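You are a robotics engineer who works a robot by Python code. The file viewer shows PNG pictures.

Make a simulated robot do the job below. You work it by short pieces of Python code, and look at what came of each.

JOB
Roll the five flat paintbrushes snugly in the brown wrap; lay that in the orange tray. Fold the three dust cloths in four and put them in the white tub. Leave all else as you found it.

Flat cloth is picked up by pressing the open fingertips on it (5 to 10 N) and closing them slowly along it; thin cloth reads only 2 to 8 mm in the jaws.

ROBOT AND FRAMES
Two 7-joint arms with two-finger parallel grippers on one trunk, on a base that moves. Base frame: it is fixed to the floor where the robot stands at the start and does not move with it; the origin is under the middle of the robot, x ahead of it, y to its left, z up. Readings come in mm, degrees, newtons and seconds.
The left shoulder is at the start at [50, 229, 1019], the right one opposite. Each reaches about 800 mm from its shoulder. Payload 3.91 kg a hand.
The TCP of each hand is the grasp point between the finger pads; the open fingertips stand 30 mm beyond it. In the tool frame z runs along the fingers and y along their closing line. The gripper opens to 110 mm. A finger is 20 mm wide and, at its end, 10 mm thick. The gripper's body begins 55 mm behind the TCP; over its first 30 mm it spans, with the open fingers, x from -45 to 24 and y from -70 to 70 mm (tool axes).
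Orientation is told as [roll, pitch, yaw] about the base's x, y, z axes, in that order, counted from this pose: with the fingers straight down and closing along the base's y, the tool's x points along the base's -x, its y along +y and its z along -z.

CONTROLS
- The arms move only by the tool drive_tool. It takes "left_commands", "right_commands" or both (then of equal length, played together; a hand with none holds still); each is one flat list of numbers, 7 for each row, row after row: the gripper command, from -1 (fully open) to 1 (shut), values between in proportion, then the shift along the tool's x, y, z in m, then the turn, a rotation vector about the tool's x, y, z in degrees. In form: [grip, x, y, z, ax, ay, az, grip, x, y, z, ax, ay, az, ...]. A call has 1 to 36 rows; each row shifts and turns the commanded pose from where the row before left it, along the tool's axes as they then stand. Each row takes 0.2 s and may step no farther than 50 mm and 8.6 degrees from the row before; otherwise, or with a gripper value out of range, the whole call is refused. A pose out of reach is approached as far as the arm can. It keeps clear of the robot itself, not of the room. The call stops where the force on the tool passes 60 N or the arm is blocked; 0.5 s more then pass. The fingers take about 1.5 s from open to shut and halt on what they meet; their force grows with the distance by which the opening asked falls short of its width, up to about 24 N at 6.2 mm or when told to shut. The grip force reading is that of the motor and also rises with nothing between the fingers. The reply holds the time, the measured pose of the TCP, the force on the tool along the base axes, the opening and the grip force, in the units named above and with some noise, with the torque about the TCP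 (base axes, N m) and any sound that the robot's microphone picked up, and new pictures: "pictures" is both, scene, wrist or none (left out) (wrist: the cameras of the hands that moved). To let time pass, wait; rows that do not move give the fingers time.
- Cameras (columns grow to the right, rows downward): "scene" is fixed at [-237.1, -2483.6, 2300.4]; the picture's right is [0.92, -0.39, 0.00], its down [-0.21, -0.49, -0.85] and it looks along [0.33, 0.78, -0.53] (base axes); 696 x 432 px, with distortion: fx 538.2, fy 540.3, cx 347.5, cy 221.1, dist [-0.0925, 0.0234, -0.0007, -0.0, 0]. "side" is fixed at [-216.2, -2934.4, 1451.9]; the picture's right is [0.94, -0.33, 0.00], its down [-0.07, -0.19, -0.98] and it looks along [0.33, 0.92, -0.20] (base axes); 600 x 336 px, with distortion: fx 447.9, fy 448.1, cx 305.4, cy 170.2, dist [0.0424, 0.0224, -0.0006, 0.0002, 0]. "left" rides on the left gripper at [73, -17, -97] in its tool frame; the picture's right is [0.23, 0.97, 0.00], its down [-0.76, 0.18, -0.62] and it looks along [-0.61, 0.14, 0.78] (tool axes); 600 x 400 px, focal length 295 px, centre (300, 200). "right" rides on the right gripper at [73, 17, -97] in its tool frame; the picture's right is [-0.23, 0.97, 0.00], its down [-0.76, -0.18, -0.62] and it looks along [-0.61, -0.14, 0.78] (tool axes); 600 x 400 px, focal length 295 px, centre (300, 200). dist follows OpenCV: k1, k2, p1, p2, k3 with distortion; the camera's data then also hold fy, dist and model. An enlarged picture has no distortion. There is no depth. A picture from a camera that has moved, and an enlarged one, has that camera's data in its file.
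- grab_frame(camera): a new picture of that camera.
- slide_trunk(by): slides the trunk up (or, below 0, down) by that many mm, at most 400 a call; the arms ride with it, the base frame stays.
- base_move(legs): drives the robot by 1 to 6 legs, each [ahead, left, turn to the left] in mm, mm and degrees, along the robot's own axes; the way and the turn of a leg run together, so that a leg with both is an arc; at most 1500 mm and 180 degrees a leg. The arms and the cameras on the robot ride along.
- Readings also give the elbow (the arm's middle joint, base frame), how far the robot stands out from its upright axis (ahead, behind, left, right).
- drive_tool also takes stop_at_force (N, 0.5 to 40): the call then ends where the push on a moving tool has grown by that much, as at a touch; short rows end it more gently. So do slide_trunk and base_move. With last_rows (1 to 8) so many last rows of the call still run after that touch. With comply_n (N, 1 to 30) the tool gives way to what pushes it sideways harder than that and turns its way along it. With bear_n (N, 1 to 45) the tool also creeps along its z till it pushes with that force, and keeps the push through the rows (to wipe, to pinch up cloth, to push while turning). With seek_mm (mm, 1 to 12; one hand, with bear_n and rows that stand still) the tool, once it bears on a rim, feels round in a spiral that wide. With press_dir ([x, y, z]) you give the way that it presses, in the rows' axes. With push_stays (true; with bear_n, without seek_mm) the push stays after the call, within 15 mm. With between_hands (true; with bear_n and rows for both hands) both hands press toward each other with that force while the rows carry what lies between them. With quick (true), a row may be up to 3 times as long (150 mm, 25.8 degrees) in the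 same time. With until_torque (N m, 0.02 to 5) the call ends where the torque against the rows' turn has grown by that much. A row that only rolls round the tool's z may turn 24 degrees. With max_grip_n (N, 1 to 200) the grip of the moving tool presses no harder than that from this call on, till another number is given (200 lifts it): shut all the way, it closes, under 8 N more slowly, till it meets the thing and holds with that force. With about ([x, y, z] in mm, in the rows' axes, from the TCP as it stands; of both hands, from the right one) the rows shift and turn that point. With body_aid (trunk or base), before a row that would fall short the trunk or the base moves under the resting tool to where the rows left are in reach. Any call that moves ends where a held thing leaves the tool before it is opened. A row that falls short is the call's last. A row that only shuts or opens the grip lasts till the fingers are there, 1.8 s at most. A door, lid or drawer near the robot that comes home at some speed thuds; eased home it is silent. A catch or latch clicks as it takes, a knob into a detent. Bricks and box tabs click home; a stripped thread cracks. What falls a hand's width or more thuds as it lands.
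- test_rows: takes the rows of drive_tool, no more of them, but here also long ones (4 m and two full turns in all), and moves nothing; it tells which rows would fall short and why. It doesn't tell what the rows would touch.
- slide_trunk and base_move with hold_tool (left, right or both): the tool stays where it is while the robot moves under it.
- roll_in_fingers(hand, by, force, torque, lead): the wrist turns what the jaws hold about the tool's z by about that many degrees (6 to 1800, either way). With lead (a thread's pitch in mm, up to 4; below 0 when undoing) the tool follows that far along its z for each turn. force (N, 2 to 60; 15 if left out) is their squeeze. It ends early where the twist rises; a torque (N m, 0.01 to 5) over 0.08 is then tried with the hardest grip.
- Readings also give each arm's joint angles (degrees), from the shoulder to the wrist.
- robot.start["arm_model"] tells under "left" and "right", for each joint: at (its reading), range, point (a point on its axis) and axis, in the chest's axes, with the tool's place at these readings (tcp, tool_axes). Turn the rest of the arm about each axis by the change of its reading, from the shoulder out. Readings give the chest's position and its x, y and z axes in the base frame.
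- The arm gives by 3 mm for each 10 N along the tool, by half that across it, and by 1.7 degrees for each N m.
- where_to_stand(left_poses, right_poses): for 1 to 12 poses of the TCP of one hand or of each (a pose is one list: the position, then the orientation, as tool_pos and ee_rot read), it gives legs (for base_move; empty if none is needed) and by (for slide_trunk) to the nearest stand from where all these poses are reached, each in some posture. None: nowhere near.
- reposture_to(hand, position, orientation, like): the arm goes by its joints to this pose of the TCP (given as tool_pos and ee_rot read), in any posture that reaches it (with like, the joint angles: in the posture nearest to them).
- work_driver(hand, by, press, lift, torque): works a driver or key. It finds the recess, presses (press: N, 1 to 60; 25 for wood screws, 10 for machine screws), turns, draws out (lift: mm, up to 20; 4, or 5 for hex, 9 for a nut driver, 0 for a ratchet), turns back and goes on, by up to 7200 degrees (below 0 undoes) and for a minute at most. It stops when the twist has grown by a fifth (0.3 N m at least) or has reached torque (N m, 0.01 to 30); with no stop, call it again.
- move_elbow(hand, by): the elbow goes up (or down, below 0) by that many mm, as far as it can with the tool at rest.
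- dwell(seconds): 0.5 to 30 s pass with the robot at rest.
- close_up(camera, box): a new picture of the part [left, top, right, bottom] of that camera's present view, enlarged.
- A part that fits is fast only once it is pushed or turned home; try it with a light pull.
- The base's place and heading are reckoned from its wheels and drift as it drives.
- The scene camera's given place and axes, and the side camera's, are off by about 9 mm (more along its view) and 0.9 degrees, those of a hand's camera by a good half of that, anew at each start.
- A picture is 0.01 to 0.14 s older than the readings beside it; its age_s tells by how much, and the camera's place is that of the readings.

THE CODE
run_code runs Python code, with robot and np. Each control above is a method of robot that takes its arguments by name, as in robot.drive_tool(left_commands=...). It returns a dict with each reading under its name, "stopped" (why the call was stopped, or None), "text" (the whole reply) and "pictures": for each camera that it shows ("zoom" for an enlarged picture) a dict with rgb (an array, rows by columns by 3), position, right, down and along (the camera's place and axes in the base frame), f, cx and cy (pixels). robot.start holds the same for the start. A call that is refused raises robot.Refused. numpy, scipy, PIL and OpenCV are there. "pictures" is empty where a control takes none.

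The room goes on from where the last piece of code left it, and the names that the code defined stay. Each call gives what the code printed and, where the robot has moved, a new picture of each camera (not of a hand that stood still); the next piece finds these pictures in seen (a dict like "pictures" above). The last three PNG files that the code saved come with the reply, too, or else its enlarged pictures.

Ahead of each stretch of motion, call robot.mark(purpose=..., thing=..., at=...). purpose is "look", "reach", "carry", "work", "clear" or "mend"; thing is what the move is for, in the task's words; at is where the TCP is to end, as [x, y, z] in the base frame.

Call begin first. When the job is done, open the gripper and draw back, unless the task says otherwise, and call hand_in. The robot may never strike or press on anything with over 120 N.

Request:
begin()

```text
The code runs in /workdir/runs/start0.
time_s: 0.0
left_tool_pos: [448.6, 19.5, 996.4]
left_ee_rot: [0.1, -0.1, 0.4]
left_contact_force: [0.0, 0.0, 0.0]
left_wrist_torque: [0.0, 0.0, 0.0]
left_finger_gap: 110.0
left_finger_force: 0.1
left_joint angles: [108.6, 15.0, -84.3, 83.9, -73.1, 102.1, -108.1]
left_elbow: [338.1, 289.9, 1118.1]
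right_tool_pos: [430.1, -386.7, 946.9]
right_ee_rot: [-0.2, 0.1, -0.3]
right_contact_force: [0.0, 0.0, 0.0]
right_wrist_torque: [0.0, 0.0, 0.0]
right_finger_gap: 110.0
right_finger_force: 0.1
right_joint angles: [121.7, 69.0, -108.3, 98.6, -77.4, 99.9, -150.8]
right_elbow: [163.1, -512.0, 1082.0]
trunk travel left (down, up): [-239.0, 264.0]
robot x, y, heading: [-1.0, -0.4, -0.1]
stands out: [490.0, 300.0, 350.0, 580.0]
chest position: [0.0, -0.0, 1019.2]
chest axes: [[1.0, 0.0, 0.0], [0.0, 1.0, 0.0], [0.0, 0.0, 1.0]]
at 0 s; pictures: scene, right, left, side
```

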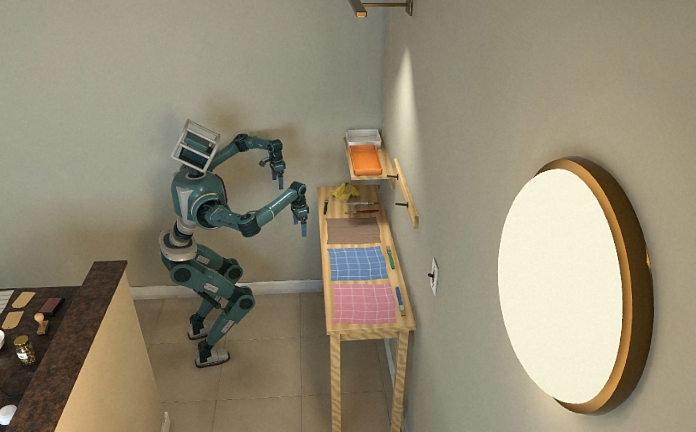

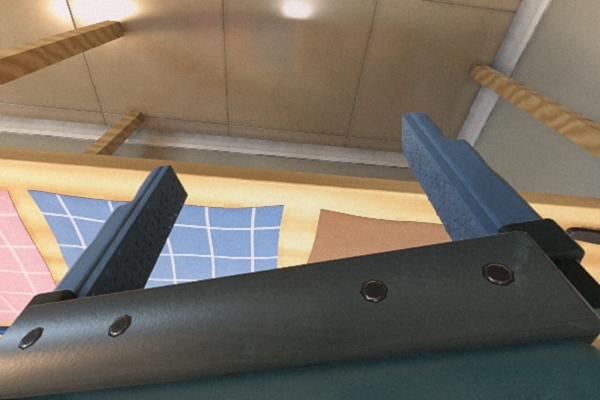

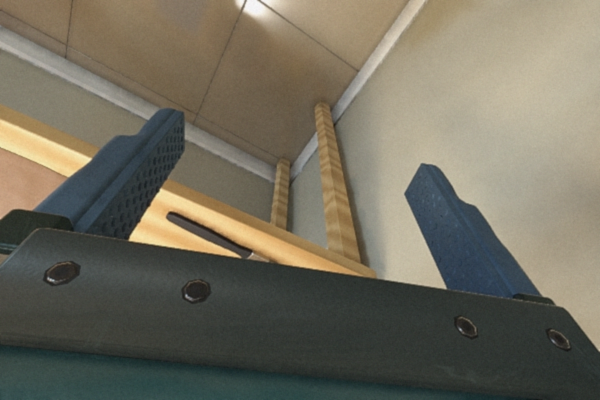

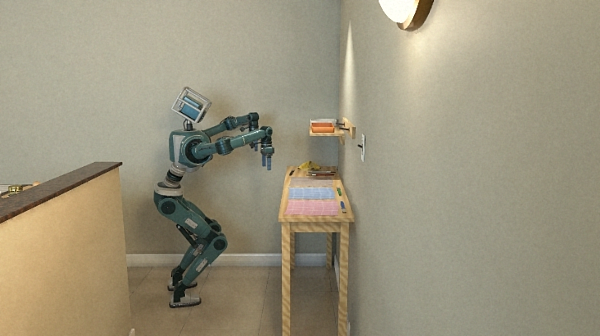

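```python
print(robot.start.keys())
for k,v in robot.start['pictures'].items():
    print(k,{a:(b if a!='rgb' else b.shape) for a,b in v.items()})
print(robot.start['arm_model'])
z1=robot.close_up(camera='scene',box=[305,170,415,250])
z2=robot.close_up(camera='scene',box=[310,235,430,345])
z3=robot.close_up(camera='scene',box=[325,115,425,190])
print({a:(b if a!='rgb' else b.shape) for a,b in z1['pictures']['zoom'].items()})
print(z1['text'])
```

```text
dict_keys(['stopped', 'text', 'time_s', 'left_tool_pos', 'left_ee_rot', 'left_contact_force', 'left_wrist_torque', 'left_finger_gap', 'left_finger_force', 'left_joint angles', 'left_elbow', 'right_tool_pos', 'right_ee_rot', 'right_contact_force', 'right_wrist_torque', 'right_finger_gap', 'right_finger_force', 'right_joint angles', 'right_elbow', 'trunk travel left (down, up)', 'robot x, y, heading', 'stands out', 'chest position', 'chest axes', 'pictures', 'arm_model'])
scene {'position': array([ -237.1, -2483.6,  2300.4]), 'right': array([ 0.9216, -0.3881,  0.    ]), 'down': array([-0.2057, -0.4885, -0.848 ]), 'along': array([ 0.3291,  0.7815, -0.53  ]), 'f': 538.2, 'cx': 347.5, 'cy': 221.1, 'fy': 540.3, 'dist': array([-0.0925,  0.0234, -0.0007, -0.    ,  0.    ]), 'model': 'radial', 'age_s': 0.019, 'rgb': (432, 696, 3)}
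right {'position': array([ 357.9, -367.9, 1044.6]), 'right': array([ 0.2318,  0.9727, -0.0063]), 'down': array([ 0.7618, -0.1775,  0.623 ]), 'along': array([ 0.6049, -0.1492, -0.7822]), 'f': 294.9, 'cx': 300.0, 'cy': 200.0, 'age_s': 0.043, 'rgb': (400, 600, 3)}
left {'position': array([3.7710e+02, 4.0000e-01, 1.0939e+03]), 'right': array([-2.342e-01,  9.722e-01, -3.000e-04]), 'down': array([0.759 , 0.183 , 0.6248]), 'along': array([ 0.6074,  0.146 , -0.7808]), 'f': 294.9, 'cx': 300.0, 'cy': 200.0, 'age_s': 0.032, 'rgb': (400, 600, 3)}
side {'position': array([ -216.2, -2934.4,  1451.9]), 'right': array([ 0.943 , -0.3327,  0.    ]), 'down': array([-0.0662, -0.1876, -0.98  ]), 'along': array([ 0.3261,  0.9242, -0.1989]), 'f': 447.9, 'cx': 305.4, 'cy': 170.2, 'fy': 448.1, 'dist': array([ 0.0424,  0.0224, -0.0006,  0.0002,  0.    ]), 'model': 'radial', 'age_s': 0.043, 'rgb': (336, 600, 3)}
{'left': {'at': [108.6, 15.04, -84.28, 83.9, -73.07, 102.14, -108.08], 'range': [[-66.0, 170.0], [-23.0, 147.0], [-147.0, 147.0], [2.0, 144.0], [-164.0, 164.0], [-115.0, 115.0], [-172.0, 172.0]], 'point': [[50.0, 164.6, 0.0], [50.0, 229.0, 0.0], [135.1, 253.1, 28.6], [338.0, 290.2, 99.0], [385.4, 208.3, 124.8], [448.4, 19.0, 167.3], [448.6, 19.2, 112.3]], 'axis': [[0.0, -1.0, 0.0], [-0.3189, 0.0, 0.9478], [-0.9153, -0.2595, -0.308], [0.3418, -0.0962, -0.9348], [-0.3089, 0.9279, -0.2085], [0.9486, 0.3164, 0.0027], [-0.002, -0.0026, 1.0]], 'slides': [False, False, False, False, False, False, False], 'tcp': [448.8, 19.5, -22.7], 'tool_axes': [[-1.0, -0.0064, -0.002], [-0.0064, 1.0, 0.0026], [0.002, 0.0026, -1.0]]}, 'right': {'at': [121.74, 68.97, -108.27, 98.61, -77.43, 99.92, -150.8], 'range': [[-66.0, 170.0], [-23.0, 147.0], [-147.0, 147.0], [2.0, 144.0], [-164.0, 164.0], [-115.0, 115.0], [-172.0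, 172.0]], 'point': [[50.0, -164.6, 0.0], [50.0, -229.0, 0.0], [78.4, -315.8, 17.6], [163.0, -511.5, 62.5], [254.6, -483.2, 83.1], [430.6, -386.0, 117.6], [430.5, -386.2, 62.6]], 'axis': [[0.0, -1.0, 0.0], [0.5261, 0.0, -0.8504], [0.3051, -0.9334, 0.1888], [-0.2506, 0.1125, 0.9615], [0.8627, 0.4766, 0.1691], [-0.4832, 0.8755, -0.0021], [-0.0018, -0.0034, -1.0]], 'slides': [False, False, False, False, False, False, False], 'tcp': [430.2, -386.7, -72.4], 'tool_axes': [[-1.0, 0.0052, 0.0018], [0.0052, 1.0, -0.0034], [-0.0018, -0.0034, -1.0]]}}
{'position': array([ -237.1, -2483.6,  2300.4]), 'right': array([ 0.9216, -0.3881,  0.    ]), 'down': array([-0.2057, -0.4885, -0.848 ]), 'along': array([ 0.3291,  0.7815, -0.53  ]), 'f': 2925.7, 'cx': 279.9, 'cy': 277.1, 'age_s': 0.019, 'rgb': (434, 696, 3)}
5.44 times; it has an f, cx and cy of its own
at 0 s; pictures: 002_zoom.png, 003_zoom.png, 004_zoom.png
```

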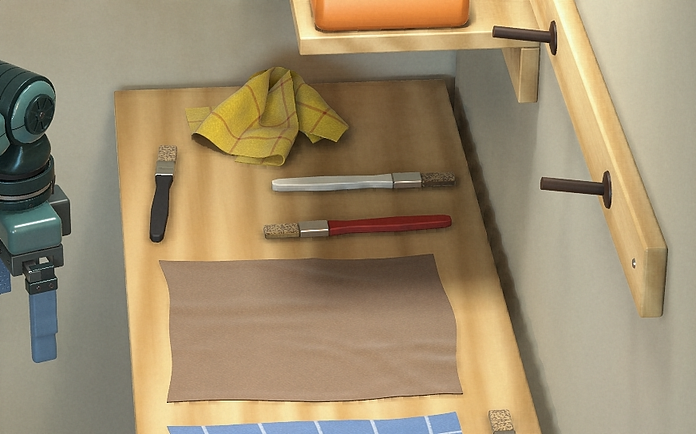

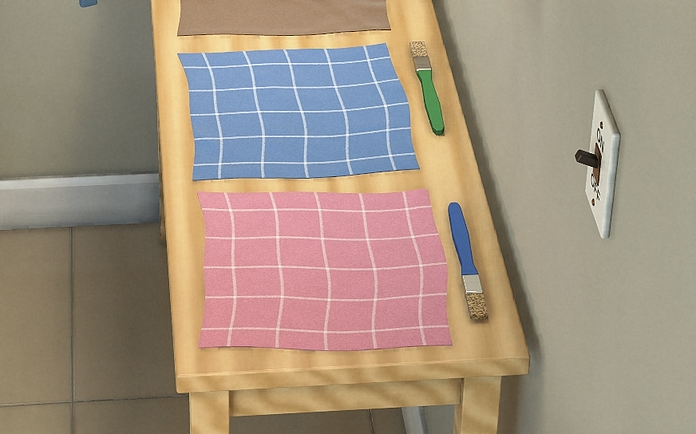

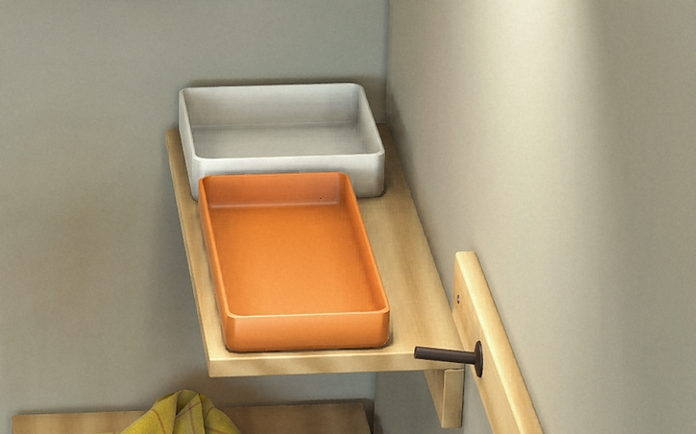

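```python
Z={}
Z['sA']=z1['pictures']['zoom'];Z['sB']=z2['pictures']['zoom'];Z['sC']=z3['pictures']['zoom']
Z['dA']=robot.close_up(camera='side',box=[265,150,365,230])['pictures']['zoom']
Z['dB']=robot.close_up(camera='side',box=[285,100,385,160])['pictures']['zoom']
Z['sD']=robot.close_up(camera='scene',box=[315,175,390,222])['pictures']['zoom']
for k in Z: print(k,Z[k]['f'],Z[k]['cx'],Z[k]['cy'],Z[k]['rgb'].shape)
```

```text
sA 2925.7 279.9 277.1 (434, 696, 3)
sB 2115.4 258.7 -54.7 (434, 696, 3)
sC 3109.2 187.9 613.3 (434, 696, 3)
dA 1859.2 260.0 83.8 (332, 600, 3)
dB 2481.5 136.2 388.2 (332, 600, 3)
sD 4989.6 301.8 426.0 (434, 696, 3)
at 0 s; pictures: 005_zoom.png, 006_zoom.png, 007_zoom.png
```

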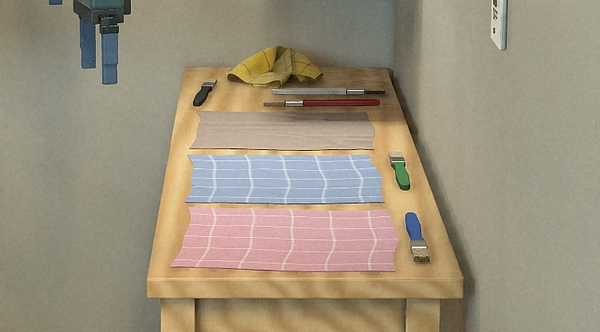

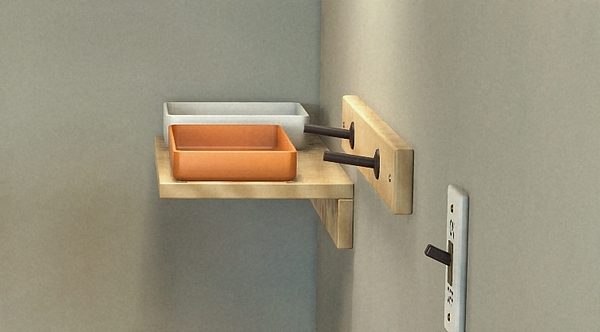

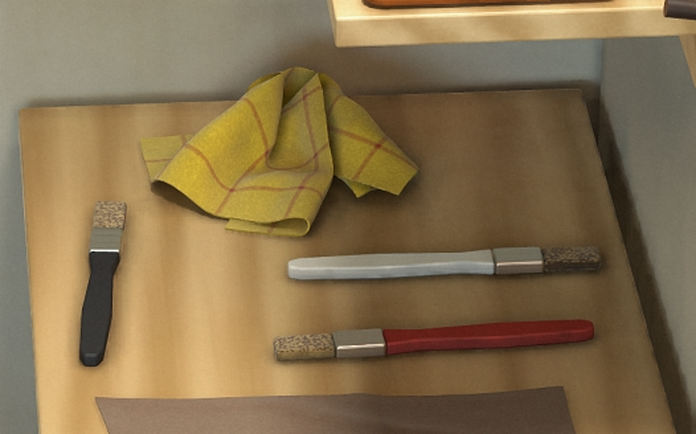

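```python
import cv2
from PIL import Image, ImageDraw
np.set_printoptions(precision=1,suppress=True,linewidth=160)
def ray(p,u,v):
    f=p['f'];fy=p.get('fy',f)
    x=(u-p['cx'])/f;y=(v-p['cy'])/fy
    if p.get('dist') is not None:
        K=np.array([[f,0,p['cx']],[0,fy,p['cy']],[0,0,1.]])
        x,y=cv2.undistortPoints(np.array([[[u,v]]],float),K,np.array(p['dist'],float))[0,0]
    d=np.array(p['along'])+x*np.array(p['right'])+y*np.array(p['down'])
    return np.array(p['position'],float),d/np.linalg.norm(d)
def onz(p,u,v,z):
    o,d=ray(p,u,v);return o+d*(z-o[2])/d[2]
def tri(*obs):
    A=np.zeros((3,3));b=np.zeros(3);rs=[]
    for p,u,v in obs:
        o,d=ray(p,u,v);M=np.eye(3)-np.outer(d,d);A+=M;b+=M@o;rs.append((o,M))
    X=np.linalg.solve(A,b)
    return X,[round(float(np.linalg.norm(M@(X-o))),1) for o,M in rs]
def proj(p,X):
    X=np.atleast_2d(np.array(X,float))-np.array(p['position'])
    z=X@np.array(p['along']);x=X@np.array(p['right'])/z;y=X@np.array(p['down'])/z
    if p.get('dist') is not None:
        k1,k2,p1,p2,k3=p['dist'];r2=x*x+y*y;s=1+k1*r2+k2*r2**2+k3*r2**3
        x,y=x*s+2*p1*x*y+p2*(r2+2*x*x),y*s+p1*(r2+2*y*y)+2*p2*x*y
    return np.stack([p['cx']+p['f']*x,p['cy']+p.get('fy',p['f'])*y],-1)
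print('table near-left',tri((Z['sB'],176,375),(Z['dA'],147,279)))
print('table near-right',tri((Z['sB'],528,357),(Z['dA'],463,279)))
print('table far-left',tri((Z['sA'],114,90),(Z['dA'],184,67)))
print('table far-right',tri((Z['sA'],444,79),(Z['dA'],388,68)))
print('pink nl',tri((Z['sB'],199,347),(Z['dA'],171,266)))
print('pink nr',tri((Z['sB'],453,345),(Z['dA'],396,271)))
print('wrap fl',tri((Z['sA'],159,261),(Z['dA'],196,111)))
print('shelf nl',tri((Z['sC'],209,362),(Z['dB'],160,183)))
print('tray nl',tri((Z['sC'],226,316),(Z['dB'],174,151)))
print('tray nr',tri((Z['sC'],389,311),(Z['dB'],296,151)))
print('tray fl',tri((Z['sC'],200,177),(Z['dB'],169,125)))
print('tray fr',tri((Z['sC'],347,173),(Z['dB'],280,125)))
print('tub fl',tri((Z['sC'],180,89),(Z['dB'],163,102)))
print('tub fr',tri((Z['sC'],361,84),(Z['dB'],300,102)))
print('tub nr',tri((Z['sC'],384,153),(Z['dB'],309,116)))
print('peg1',tri((Z['sC'],415,352),(Z['dB'],305,128)))
print('peg2',tri((Z['sA'],541,184),(Z['dB'],324,156)))
```

```text
table near-left (array([  307.2, -1023.1,   827.6]), [17.2, 17.2])
table near-right (array([  641.3, -1135.2,   825.6]), [15.8, 15.8])
table far-left (array([678.6,  72.3, 842.4]), [26.4, 26.4])
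table far-right (array([1013.4,  -31.9,  837.2]), [27.1, 27.1])
pink nl (array([ 341.7, -999.2,  832.1]), [17.7, 17.7])
pink nr (array([  578.1, -1093.7,   829.3]), [16.0, 16.0])
wrap fl (array([ 598.7, -260.6,  839.5]), [23.0, 23.0])
shelf nl (array([ 677. , -413.9, 1132.4]), [22.3, 22.3])
tray nl (array([ 697. , -402.7, 1165.2]), [22.5, 22.5])
tray nr (array([ 823.4, -445.1, 1164.7]), [21.8, 21.8])
tray fl (array([ 784.5, -145.5, 1167.5]), [23.6, 23.6])
tray fr (array([ 909.9, -187.1, 1166.8]), [24.1, 24.1])
tub fl (array([ 835.9,   19.9, 1179.9]), [24.9, 24.9])
tub fr (array([ 999.5,  -32.5, 1178.9]), [26.2, 26.2])
tub nr (array([ 951.1, -177.6, 1175.4]), [24.4, 24.4])
peg1 (array([ 773.6, -587.3, 1204.2]), [20.7, 20.7])
peg2 (array([ 694.7, -821.1, 1202.2]), [18.4, 18.4])
at 0 s; pictures: none, as the robot has not moved
```

```python
S0=robot.start['pictures']
def save(name,img,scale=1):
    im=Image.fromarray(np.asarray(img).astype(np.uint8))
    if scale!=1: im=im.resize((int(im.width*scale),int(im.height*scale)),Image.LANCZOS)
    im.save(name)
Z['sG']=robot.close_up(camera='scene',box=[245,140,345,245])['pictures']['zoom']
Z['dG']=robot.close_up(camera='side',box=[225,105,305,180])['pictures']['zoom']
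save('a.png',S0['right']['rgb'],2)
save('b.png',S0['left']['rgb'],2)
h=max(Z['sG']['rgb'].shape[0],Z['dG']['rgb'].shape[0])
im=np.zeros((h,Z['sG']['rgb'].shape[1]+Z['dG']['rgb'].shape[1],3),np.uint8)
im[:Z['sG']['rgb'].shape[0],:Z['sG']['rgb'].shape[1]]=Z['sG']['rgb'];im[:Z['dG']['rgb'].shape[0],Z['sG']['rgb'].shape[1]:]=Z['dG']['rgb']
print(Z['sG']['rgb'].shape,Z['dG']['rgb'].shape)
save('c.png',im)
```

```text
(434, 696, 3) (332, 600, 3)
at 0 s; pictures: a.png, b.png, c.png
```

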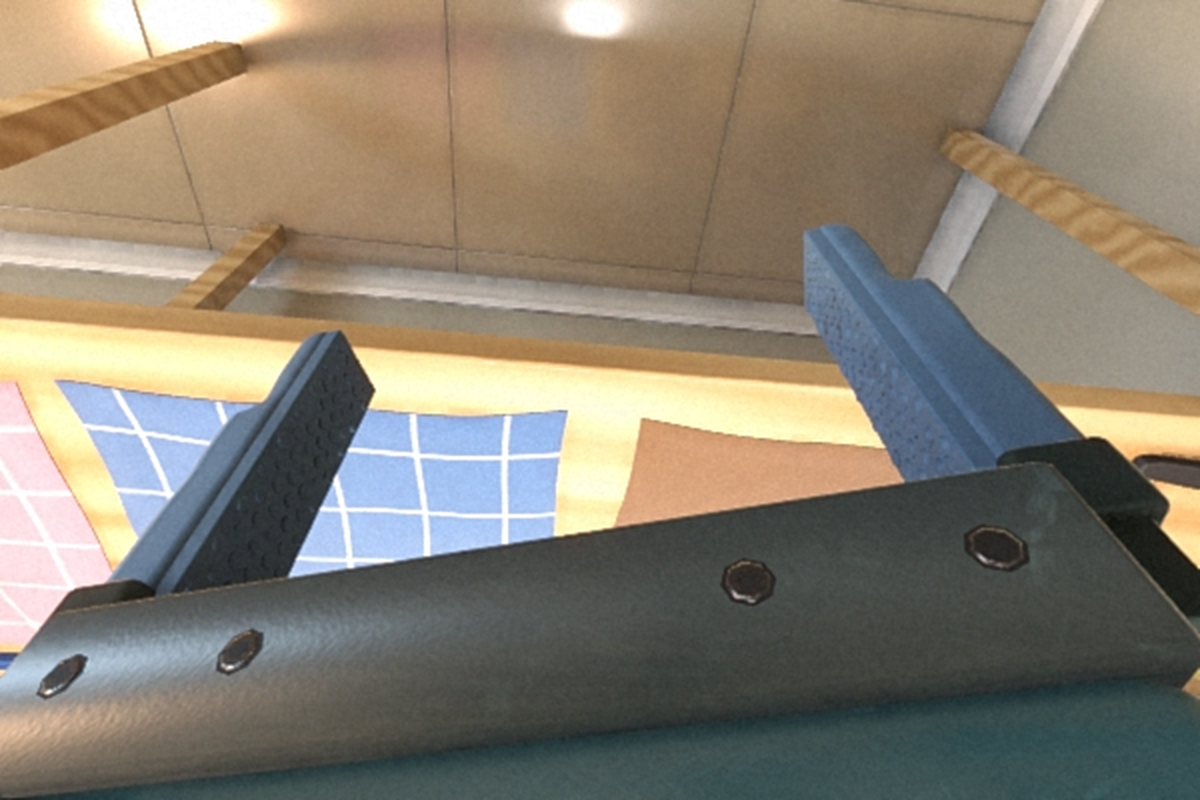

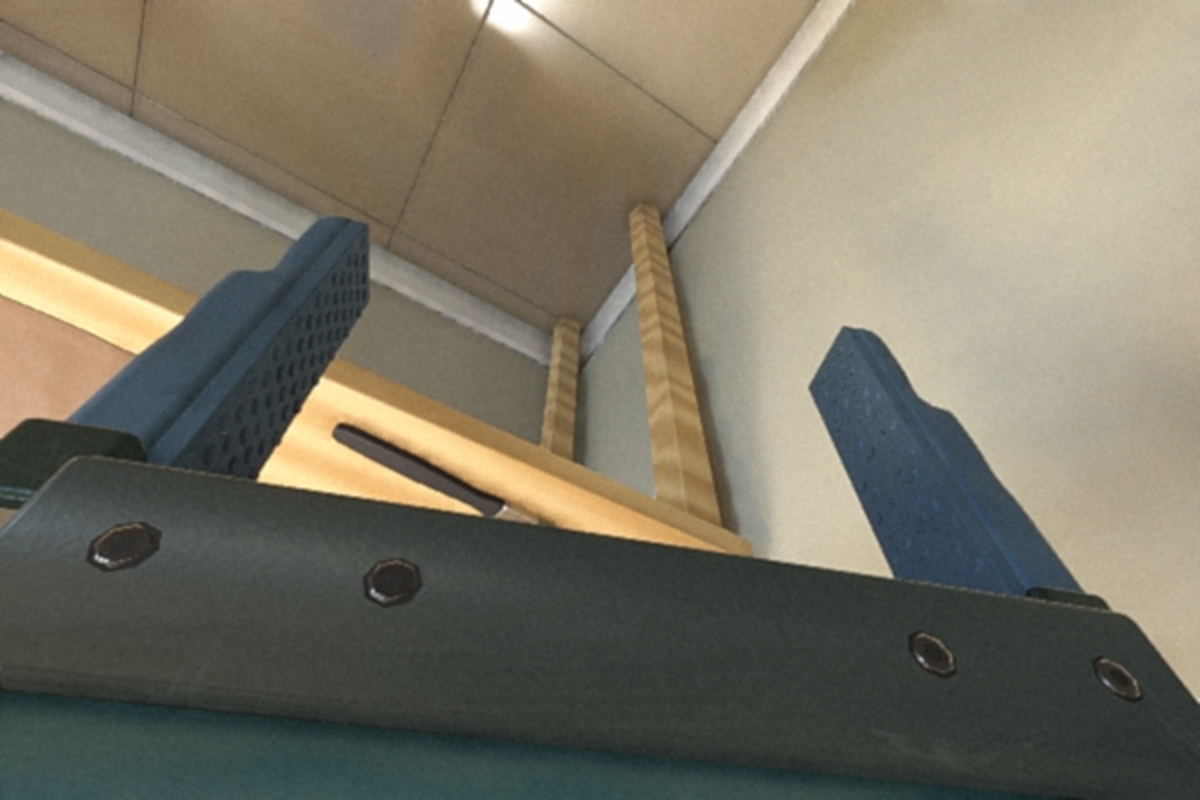

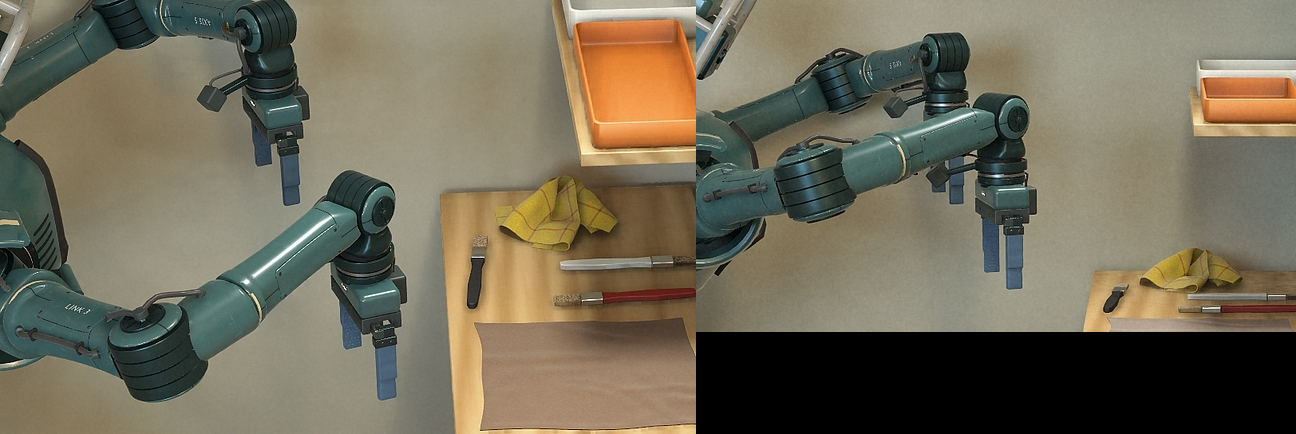

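```python
from scipy.spatial.transform import Rotation as Rot
from scipy.optimize import least_squares
def adj(p,c):
    q=dict(p);R=Rot.from_rotvec(np.radians(c[:3])).as_matrix()
    for k in('right','down','along'): q[k]=R@np.array(p[k])
    q['position']=np.array(p['position'])+c[3:6];return q
Z['R0']=S0['right'];Z['L0']=S0['left']
camof=lambda k:{'s':0,'d':1,'R':2,'L':3}[k[0]]
rt=np.array(robot.start['right_tool_pos']);lt=np.array(robot.start['left_tool_pos'])
known=[(rt+[0,-65,-30],[('sG',387,399.5),('dG',319,289)]),(rt+[0,55,-30],[('sG',352,348),('dG',295,272)]),
(lt+[0,-65,-30],[('sG',291.5,205),('dG',261,204)]),(lt+[0,55,-30],[('sG',263,165),('dG',242,192)])]
plane={'t_nl':[('sB',176,375),('dA',147,279)],'t_nr':[('sB',528,357),('dA',463,279)],
't_fl':[('sA',114,90),('dA',184,67),('L0',376,277)],'t_fr':[('sA',444,79),('dA',388,68)],
'p_nl':[('sB',199,347),('dA',171,266)],'p_nr':[('sB',453,345),('dA',396,271)],
'p_fl':[('sB',197,191),('dA',186,207),('R0',8.5,190.5)],
'b_nl':[('sB',193,180),('dA',186,202),('R0',27.5,190)],'b_fl':[('sB',177,53),('dA',187,155),('R0',284,205)],
'b_nr':[('sB',420,169),('dA',384,203)],'b_fr':[('sB',387,43),('dA',371,155)],
'w_nl':[('sA',166,402),('dA',189,149),('R0',320.5,209.5)],'w_fl':[('sA',159,261),('dA',196,111)],
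'w_nr':[('sA',463,393),('dA',375,150)],'w_fr':[('sA',434,254),('dA',366,112)],'p_fr':[('sB',429,188),('dA',389,210)]}
free={'blk':[('sD',91,361),('L0',168,216),('R0',568,231.5)],
'shelf_nl':[('sC',209,362),('dB',160,183)],'tray_nl':[('sC',226,316),('dB',174,151)],'tray_nr':[('sC',389,311),('dB',296,151)],
'tray_fl':[('sC',200,177),('dB',169,125)],'tray_fr':[('sC',347,173),('dB',280,125)],'tub_fl':[('sC',180,89),('dB',163,102)],
'tub_fr':[('sC',361,84),('dB',300,102)],'tub_nr':[('sC',384,153),('dB',309,116)],'peg1':[('sC',415,352),('dB',305,128)],'peg2':[('sA',541,184),('dB',324,156)]}
pk=list(plane);fk=list(free)
x0=np.r_[np.zeros(24),830,np.concatenate([onz(Z[plane[k][0][0]],*plane[k][0][1:],830)[:2] for k in pk]),np.concatenate([tri(*[(Z[a],u,v) for a,u,v in free[k]])[0] for k in fk]),np.zeros(6)]
def res(x):
    C=x[:24].reshape(4,6);h=x[24];P=x[25:25+2*len(pk)].reshape(-1,2);F=x[25+2*len(pk):-6].reshape(-1,3);off=x[-6:].reshape(2,3)
    r=[C[:2,:3].ravel()/0.6,C[:2,3:].ravel()/7,C[2:,:3].ravel()/0.35,C[2:,3:].ravel()/3.5,off.ravel()/2.5]
    def ob(X,o):
        for a,u,v in o:
            r.append((proj(adj(Z[a],C[camof(a)]),X)[0]-[u,v])/(1.0 if a[0] in'RL' else 1.3))
    for i,(X,o) in enumerate(known): ob(X+off[i//2],o)
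    for k,p in zip(pk,P): ob(np.r_[p,h],plane[k])
    for k,p in zip(fk,F): ob(p,free[k])
    return np.concatenate(r)
s=least_squares(res,x0)
x=s.x;CC=x[:24].reshape(4,6);print(np.round(CC,2).tolist(),'h',x[24],'cost',s.cost,len(s.fun))
print(x[-6:])
PT={k:np.r_[p,x[24]] for k,p in zip(pk,x[25:25+2*len(pk)].reshape(-1,2))};PT.update(dict(zip(fk,x[25+2*len(pk):-6].reshape(-1,3))))
for k,v in PT.items():print(k,v)
print(s.fun[30:])
print(np.sqrt(np.diag(np.linalg.inv(s.jac.T@s.jac)))[24:29])
```

```text
[[0.54, -0.43, -0.67, 2.47, 2.67, -2.53], [-0.35, -0.12, 0.14, -1.73, -5.42, 0.89], [0.64, -0.2, 0.39, 2.32, 5.3, -1.04], [0.35, -0.04, -0.73, -1.85, -3.74, 0.08]] h 799.1600433144155 cost 21.780071371383144 166
[ 0.2 -0.   0.6 -0.6 -0.4  0.1]
t_nl [ 337.3 -967.2  799.2]
t_nr [  680.9 -1085.6   799.2]
t_fl [740.1 208.1 799.2]
t_fr [1087.6   89.1  799.2]
p_nl [ 375.2 -936.4  799.2]
p_nr [  618.3 -1038.    799.2]
p_fl [ 469.8 -693.8  799.2]
b_nl [ 473.8 -674.2  799.2]
b_fl [ 553.2 -423.6  799.2]
b_nr [ 723.4 -757.4  799.2]
b_fr [ 806.5 -508.3  799.2]
w_nl [ 567.6 -386.6  799.2]
w_fl [ 653.  -150.1  799.2]
w_nr [ 824.8 -481.7  799.2]
w_fr [ 910.  -245.4  799.2]
p_fr [ 716.1 -793.   799.2]
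blk [ 665.  -114.   802.3]
shelf_nl [ 726.9 -324.9 1109.8]
tray_nl [ 747.4 -313.6 1144. ]
tray_nr [ 877.5 -360.7 1144.8]
tray_fl [ 844.1  -36.4 1144.2]
tray_fr [ 973.6  -82.5 1144.7]
tub_fl [ 901.6  143.5 1155.7]
tub_fr [1070.9   85.5 1156. ]
tub_nr [1016.6  -72.7 1153.8]
peg1 [ 822.2 -513.7 1187.1]
peg2 [ 736.1 -762.2 1187. ]
[-0.1 -0.3 -1.   0.1  0.6  0.2  0.3  0.2 -0.  -0.5 -0.9  0.2  0.7 -0.1  0.2  0.3  0.3  0.4 -0.4 -1.1  0.2  0.2 -0.2 -0.6 -0.6  0.4 -0.6 -0.2 -0.4  1.7  0.6
  0.1 -0.9 -0.6  0.3 -0.3 -0.4  0.6 -0.1 -0.2  0.1  0.5 -0.7  0.3  0.7  0.   0.1  0.1 -0.   0.6 -0.4  0.7  0.4  0.1 -0.1 -0.1  0.1 -0.1 -0.1 -0.  -0.6  0.1
  0.6 -0.   0.5 -0.  -0.5 -0.1  0.4 -0.4  0.1 -0.5 -0.2 -0.6 -0.2 -0.   0.3  0.2  0.1  0.  -0.1 -0.1 -0.4 -0.1  0.6  0.4 -0.9  0.   1.   0.2  0.5 -0.3  0.
 -1.6  0.3  0.5  0.2 -0.  -0.3  0.   0.2 -0.1 -0.3  0.1 -0.1  0.   0.1 -0.  -0.5  0.1  0.6 -0.1 -0.1  0.   0.2 -0.  -0.6  0.1  0.8 -0.1  0.2 -0.  -0.2  0.1
 -0.1  0.   0.1 -0.   0.  -0.  -0.   0.  -0.1  0.   0.1 -0. ]
[2.  2.4 3.2 3.2 3.4]
at 0 s; pictures: none, as the robot has not moved
```

```python
TH=np.radians(-19.0)
U=np.array([np.cos(TH),np.sin(TH),0]);V=np.array([-np.sin(TH),np.cos(TH),0]);O=np.r_[PT['t_nl'][:2],0]
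RT=np.stack([U,V,[0,0,1]],1)
def toT(X): return (np.array(X,float)-O)@RT
def toB(X): return O+np.array(X,float)@RT.T
for k,v in PT.items():print(k,toT(v))
print('robot',toT([0,0,0]),toT(lt),toT(rt))
def fixed(cam,box):
    p=robot.close_up(camera=cam,box=box)['pictures']['zoom']
    return adj(p,CC[0 if cam=='scene' else 1])
def ortho(p,u0,u1,v0,v1,z=800,s=2,grid=50):
    # picture: up = +u (toward wall), right = -v
    us=np.arange(u1,u0,-1/s);vs=np.arange(v1,v0,-1/s)
    VV,UU=np.meshgrid(vs,us)
    X=toB(np.stack([UU.ravel(),VV.ravel(),np.full(UU.size,z)],1))
    q=proj(p,X).astype(np.float32).reshape(UU.shape+(2,))
    im=cv2.remap(np.ascontiguousarray(p['rgb']),q[...,0],q[...,1],cv2.INTER_CUBIC)
    if grid:
        ov=im.copy()
        for u in range(int(np.ceil(u0/grid)*grid),int(u1)+1,grid):
            y=int(round((u1-u)*s));cv2.line(ov,(0,y),(im.shape[1],y),(0,255,255),1)
        for v in range(int(np.ceil(v0/grid)*grid),int(v1)+1,grid):
            xx=int(round((v1-v)*s));cv2.line(ov,(xx,0),(xx,im.shape[0]),(0,255,255),1)
        im=cv2.addWeighted(ov,0.3,im,0.7,0)
        for u in range(int(np.ceil(u0/grid)*grid),int(u1)+1,grid):
            cv2.putText(im,str(u),(2,int((u1-u)*s)-2),0,0.4,(255,255,255),1)
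        for v in range(int(np.ceil(v0/grid)*grid),int(v1)+1,grid):
            cv2.putText(im,str(v),(int((v1-v)*s)+2,12),0,0.4,(255,255,255),1)
    return im
A=adj(Z['sA'],CC[0]);B=adj(Z['sB'],CC[0])
save('a.png',ortho(A,-20,390,580,1270,s=2))
save('b.png',ortho(B,-20,390,-20,640,s=2))
```

```text
t_nl [  0.    0.  799.2]
t_nr [363.5  -0.1 799.2]
t_fl [  -1.8 1242.4  799.2]
t_fr [ 365.5 1243.   799.2]
p_nl [ 25.8  41.4 799.2]
p_nr [288.7  24.5 799.2]
p_fl [ 36.2 301.6 799.2]
b_nl [ 33.7 321.5 799.2]
b_fl [ 27.2 584.3 799.2]
b_nr [296.8 324.  799.2]
b_fr [294.2 586.7 799.2]
w_nl [ 28.7 624.  799.2]
w_fl [ 32.5 875.3 799.2]
w_nr [302.9 617.8 799.2]
w_fr [306.5 868.9 799.2]
p_fr [301.4 288.1 799.2]
blk [ 32.1 913.4 802.3]
shelf_nl [ 159.3  734.1 1109.8]
tray_nl [ 175.   751.5 1144. ]
tray_nr [ 313.3  749.3 1144.8]
tray_fl [ 176.2 1045.  1144.2]
tray_fr [ 313.6 1043.7 1144.7]
tub_fl [ 171.9 1233.9 1155.7]
tub_fr [ 350.9 1234.1 1156. ]
tub_nr [ 351.1 1066.9 1153.8]
peg1 [ 310.9  586.7 1187.1]
peg2 [ 310.3  323.7 1187. ]
robot [-633.8  804.7    0. ] [-216.   969.2  996.4] [-101.3  579.1  946.9]
at 0 s; pictures: a.png, b.png
```

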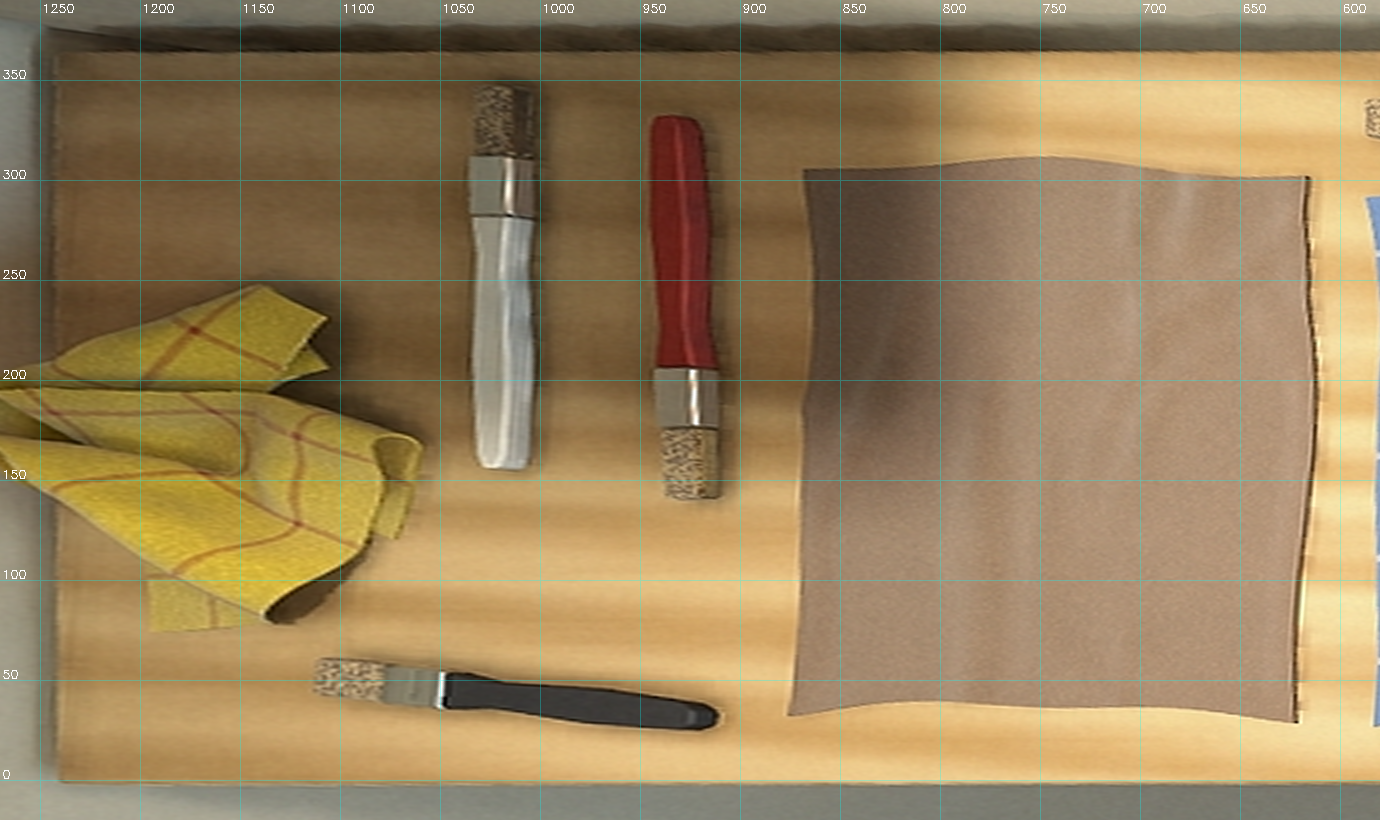

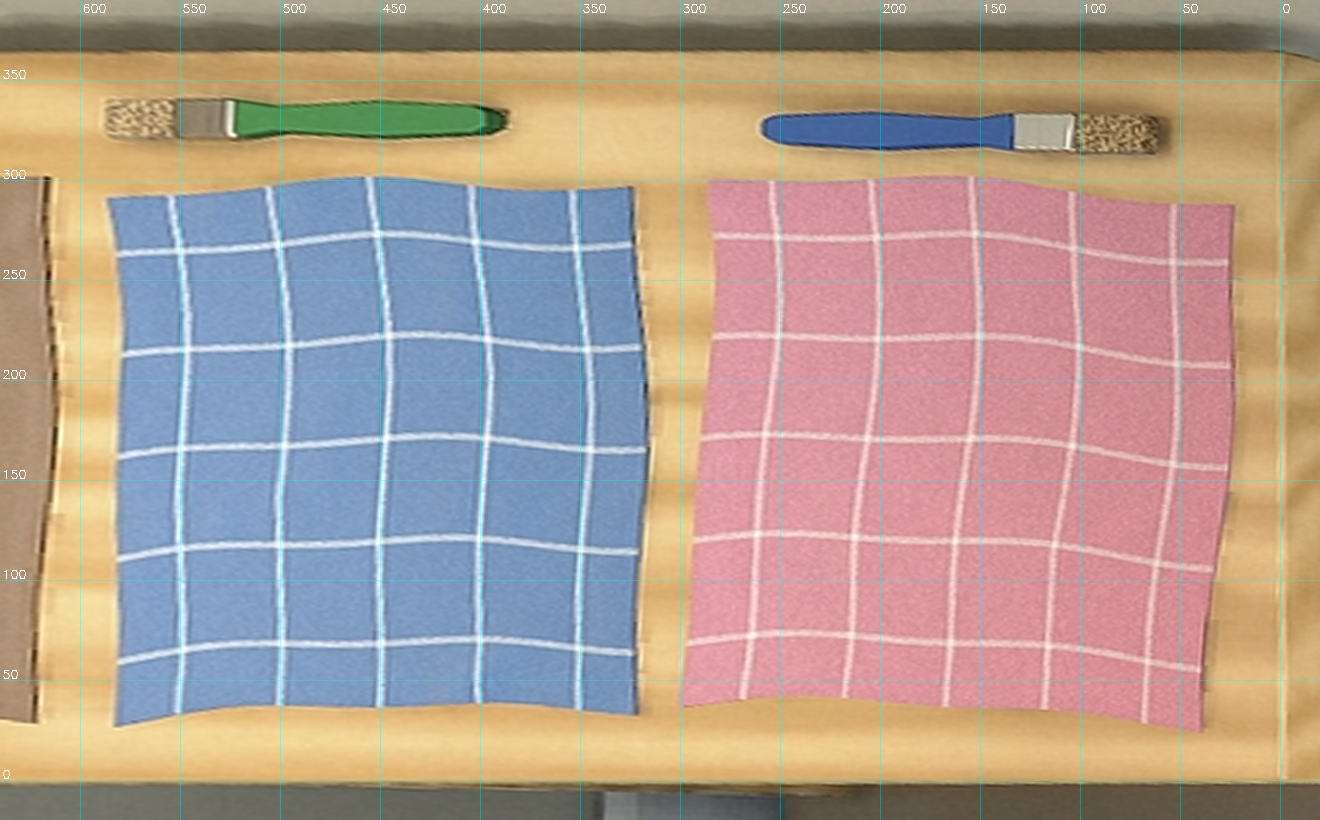

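```python
def onT(p,px,py,axis,val):
    o,d=ray(p,px,py);o=toT(o);d=d@RT
    return o+d*(val-o[axis])/d[axis]
C=adj(Z['sC'],CC[0]);DB=adj(Z['dB'],CC[1]);DA=adj(Z['dA'],CC[1])
print('shelf right near',onT(DB,354,185,1,734),onT(DB,354,198,1,734),'left',onT(DB,160,183,1,734),onT(DB,160,197,1,734))
print('bracket',onT(DB,337,248,1,745),onT(DB,352,248,1,745),onT(C,445,428,1,745),onT(C,462,428,1,745))
print('shelf far',onT(C,166,130,2,1110),onT(C,387,125,2,1110))
print('rail',onT(DB,397,150,2,1215),onT(DB,412,150,2,1215),onT(DB,412,213,0,380),onT(DB,412,150,0,380))
print('switch',onT(DB,468,195,0,380),onT(B,618,135,0,380),onT(B,607,237,0,380))
# gripper plate corners in tool frame
def ontool(u,v,hand,axis,val):
    s=1 if hand=='left' else -1
    p=dict(position=[73,-17*s,-97],right=[0.23*s,0.973,0],down=[-0.76,0.18*s,-0.62],along=[-0.607,0.144*s,0.781],f=294.9,cx=300,cy=200)
    o,d=ray(p,u,v);return o+d*(val-o[axis])/d[axis]
for u,v in[(1050,463),(55,615),(1200,640)]:print('plate',ontool(u/2,v/2,'right',0,24),ontool(u/2,v/2,'right',2,-55))
for u,v in[(825,226),(805,232),(805,305),(848,226),(885,277),(928,280),(1080,437),(1105,437),(1168,500)]:print('finger',(u,v),ontool(u/2,v/2,'right',0,10),ontool(u/2,v/2,'right',1,55))
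a=robot.close_up(camera='side',box=[300,163,345,185])['pictures']['zoom']
b=robot.close_up(camera='side',box=[325,183,360,218])['pictures']['zoom']
c=robot.close_up(camera='scene',box=[378,243,412,315])['pictures']['zoom']
Z['dE']=a;Z['dF']=b;Z['sE']=c
print(a['f'],b['f'],c['f'])
```

```text
shelf right near [ 378.1  734.  1108.5] [ 378.4  734.  1093.7] left [ 159.7  734.  1110. ] [ 159.8  734.  1094.1]
bracket [ 361.4  745.  1035.2] [ 378.4  745.  1035.2] [ 366.   745.  1032.9] [ 380.9  745.  1032.4]
shelf far [ 159.5 1242.4 1110. ] [ 378.7 1239.6 1110. ]
rail [ 357.8  123.4 1215. ] [ 371.   123.8 1215. ] [ 380.   187.7 1150.8] [ 380.   200.7 1206.6]
switch [ 380.  -171.2 1213.2] [ 380.  -173.9 1210.6] [ 380.  -175.6 1099.5]
plate [ 24.   49.9 -56.4] [ 22.3  51.  -55. ]
plate [ 24.  -63.9 -56.5] [ 22.2 -66.9 -55. ]
plate [ 24.   49.9 -74.5] [-18.4  78.4 -55. ]
finger (825, 226) [10.  54.5 32.1] [ 9.2 55.  33.7]
finger (805, 232) [10.  49.9 31.2] [ 0.2 55.  51.2]
finger (805, 305) [10.  41.9  1.3] [-23.1  55.   53. ]
finger (848, 226) [10.  58.8 29.6] [15.7 55.  18.1]
finger (885, 277) [10.  57.9  5.5] [14.5 55.  -1.9]
finger (928, 280) [10.  64.1  1.5] [ 22.2  55.  -17.5]
finger (1080, 437) [ 10.   64.6 -41.5] [ 22.7  55.  -52.7]
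finger (1105, 437) [ 10.   67.1 -42.1] [ 25.3  55.  -55.4]
finger (1168, 500) [ 10.   67.2 -52.5] [ 25.3  55.  -63.3]
5972.8 4251.4 3242.3
at 0 s; pictures: 010_zoom.png, 011_zoom.png, 012_zoom.png
```

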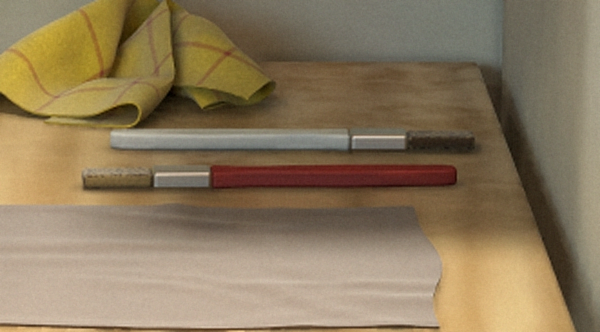

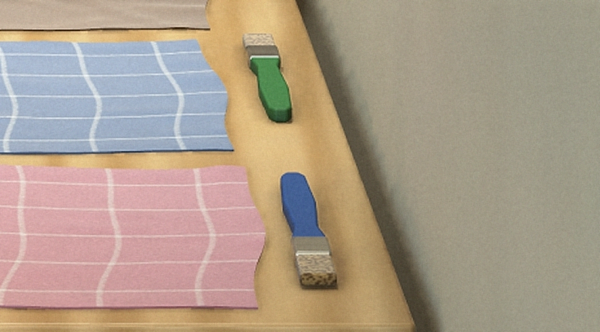

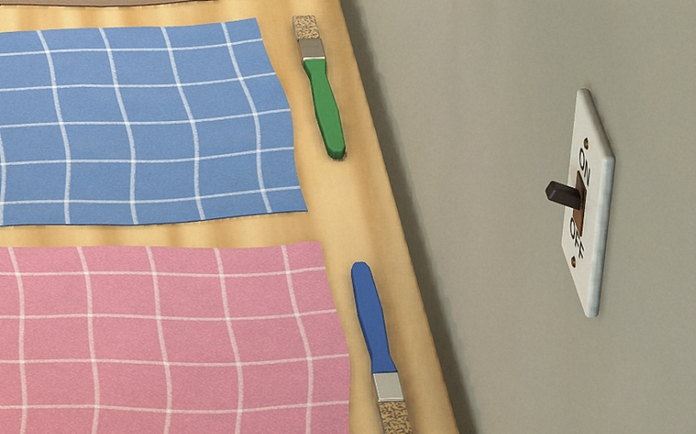

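```python
AM=robot.start['arm_model']
R0=np.diag([-1.,1,-1])
def rpy2R(e): return Rot.from_euler('xyz',e,degrees=True).as_matrix()@R0
def R2rpy(R): return Rot.from_matrix(R@R0.T).as_euler('xyz',degrees=True)
def fk(hand,q):
    m=AM[hand];R=np.eye(3);t=np.zeros(3);pts=[];axs=[]
    for i in range(7):
        p=np.array(m['point'][i]);a=np.array(m['axis'][i]);a=a/np.linalg.norm(a)
        pts.append(R@p+t);axs.append(R@a)
        Ri=Rot.from_rotvec(a*np.radians(q[i]-m['at'][i])).as_matrix()
        t=R@(p-Ri@p)+t;R=R@Ri
    return R@np.array(m['tcp'])+t,R@np.array(m['tool_axes']).T,np.array(pts),np.array(axs)
def ik(hand,q,p,R,it=60,qref=None):
    q=np.array(q,float);lim=np.array(AM[hand]['range'])
    for _ in range(it):
        P,Rc,pts,axs=fk(hand,q)
        e=np.r_[(p-P)/300,Rot.from_matrix(R@Rc.T).as_rotvec()]
        if np.abs(e).max()<2e-4:break
        J=np.vstack([np.cross(axs,P-pts).T/300,axs.T])
        W=np.clip(np.minimum(q-lim[:,0],lim[:,1]-q)/20,0.03,1)
        dq=W*(J.T@np.linalg.solve((J*W)@J.T+1e-3*np.eye(6),e))
        dq*=min(1,0.15/np.abs(dq).max());q=np.clip(q+np.degrees(dq),lim[:,0],lim[:,1])
    return q,np.linalg.norm(e[:3])*300,np.degrees(np.linalg.norm(e[3:]))
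def RTool(yaw=0,tu=0,tv=0):
    # table-frame orientation: yaw about z, then fingers tilt toward +v by tv, toward +u by tu
    return Rot.from_euler('y',-tu,degrees=True).as_matrix()@Rot.from_euler('x',tv,degrees=True).as_matrix()@Rot.from_euler('z',yaw,degrees=True).as_matrix()@R0
def simseq(hand,q,stand,poses,zc=1019):
    c=np.array([stand[0],stand[1],zc]);out=[]
    for p,R in poses:
        P0,Rr,_,_=fk(hand,q);p=np.array(p,float)-c;rv=Rot.from_matrix(R@Rr.T).as_rotvec()
        for s in np.linspace(0,1,13)[1:]:
            q,e1,e2=ik(hand,q,P0+(p-P0)*s,Rot.from_rotvec(rv*s).as_matrix()@Rr,it=15)
        pts=fk(hand,q)[2]+c
        print(hand,p+c,'q',np.round(q),'err %.0f %.0f'%(e1,e2),'elbow',np.round(pts[3]),'wrist',np.round(pts[5]))
    return q
qL=np.array(robot.start['left_joint angles']);qR=np.array(robot.start['right_joint angles'])
for st in[(-310,650),(-330,680)]:
    print(st)
    simseq('left',qL,st,[((42,1010,900),RTool(90)),((42,1010,830),RTool(90)),((137,746,850),RTool(90)),((236,925,830),RTool(0,15)),((137,746,850),RTool(90,0,15)),((251,1015,830),RTool(0,15))])
    simseq('right',qR,st,[((331,485,830),RTool(-90,9)),((137,746,850),RTool(-90,9)),((324,165,830),RTool(-90,7,-25)),((137,746,850),RTool(-90,7,-25))])
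r=robot.test_rows(left_commands=[-1,0.1,0.13,0.06,0,0,-45]);print(r.keys());print(r['text'])
```

```text
(-310, 650)
left [  42. 1010.  900.] q [106.  82. -93. 121. -81. 100. -50.] err 0 0 elbow [-198. 1183. 1036.] wrist [  42. 1010. 1090.]
left [  42. 1010.  830.] q [ 99.  83. -99. 122. -89.  89. -51.] err 0 0 elbow [-203. 1184. 1025.] wrist [  42. 1010. 1020.]
left [137. 746. 850.] q [ 98.  31. -96. 101. -84.  87. -20.] err 0 0 elbow [  14. 1020. 1055.] wrist [ 137.  746. 1040.]
left [236. 925. 830.] q [  96.   51. -100.   93.  -97.   74. -137.] err 0 0 elbow [ -51. 1108. 1039.] wrist [ 187.  925. 1014.]
left [137. 746. 850.] q [ 98.  22. -97.  96. -88.  99. -17.] err 0 0 elbow [  32.  978. 1057.] wrist [ 137.  697. 1034.]
left [ 251. 1015.  830.] q [  96.   57.  -99.   84.  -93.   72. -153.] err 0 0 elbow [ -76. 1129. 1034.] wrist [ 202. 1015. 1014.]
right [331. 485. 830.] q [  99.   18. -112.   52.  -76.   73.  -57.] err 0 0 elbow [  38.  345. 1060.] wrist [ 301.  485. 1018.]
right [137. 746. 850.] q [ 109.   -5. -109.   81.  -77.   73.   -8.] err 0 0 elbow [  33.  464. 1112.] wrist [ 107.  746. 1038.]
right [324. 165. 830.] q [ 100.   33. -127.   38.  -86.   73.  -83.] err 0 0 elbow [   8.  267. 1052.] wrist [ 303.  245. 1001.]
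right [137. 746. 850.] q [ 106.  -21. -112.   58.  -75.   98.  -15.] err 0 0 elbow [  13.  552. 1088.] wrist [ 116.  826. 1021.]
(-330, 680)
left [  42. 1010.  900.] q [106.  75. -94. 119. -81.  98. -46.] err 0 0 elbow [-184. 1203. 1045.] wrist [  42. 1010. 1090.]
left [  42. 1010.  830.] q [ 99.  76. -99. 121. -89.  88. -46.] err 0 0 elbow [-187. 1205. 1030.] wrist [  42. 1010. 1020.]
left [137. 746. 850.] q [ 97.  24. -96.  93. -83.  87. -21.] err 0 0 elbow [   9. 1018. 1054.] wrist [ 137.  746. 1040.]
left [236. 925. 830.] q [  96.   45. -100.   88.  -96.   74. -135.] err 0 0 elbow [ -46. 1113. 1040.] wrist [ 187.  925. 1014.]
left [137. 746. 850.] q [ 98.  16. -97.  88. -87.  99. -19.] err 0 0 elbow [  22.  974. 1056.] wrist [ 137.  697. 1034.]
left [ 251. 1015.  830.] q [  95.   51.  -99.   80.  -93.   73. -150.] err 0 0 elbow [ -71. 1139. 1034.] wrist [ 202. 1015. 1014.]
right [331. 485. 830.] q [  97.   16. -112.   43.  -74.   74.  -65.] err 0 0 elbow [  21.  381. 1051.] wrist [ 301.  485. 1018.]
right [137. 746. 850.] q [ 109.    0. -110.   82.  -77.   72.  -12.] err 0 0 elbow [  16.  470. 1113.] wrist [ 107.  746. 1038.]
right [324. 165. 830.] q [  90.   22. -122.    6.  -81.   73. -101.] err 5 1 elbow [  14.  350. 1008.] wrist [ 296.  247. 1001.]
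right [137. 746. 850.] q [  90.  -23.  -92.    2. -112.  107.  -53.] err 180 18 elbow [  -3.  591. 1016.] wrist [ 278.  699. 1014.]
dict_keys(['stopped', 'text', 'every row is in reach', 'pictures'])
every row is in reach
at 0 s; pictures: scene, side
```

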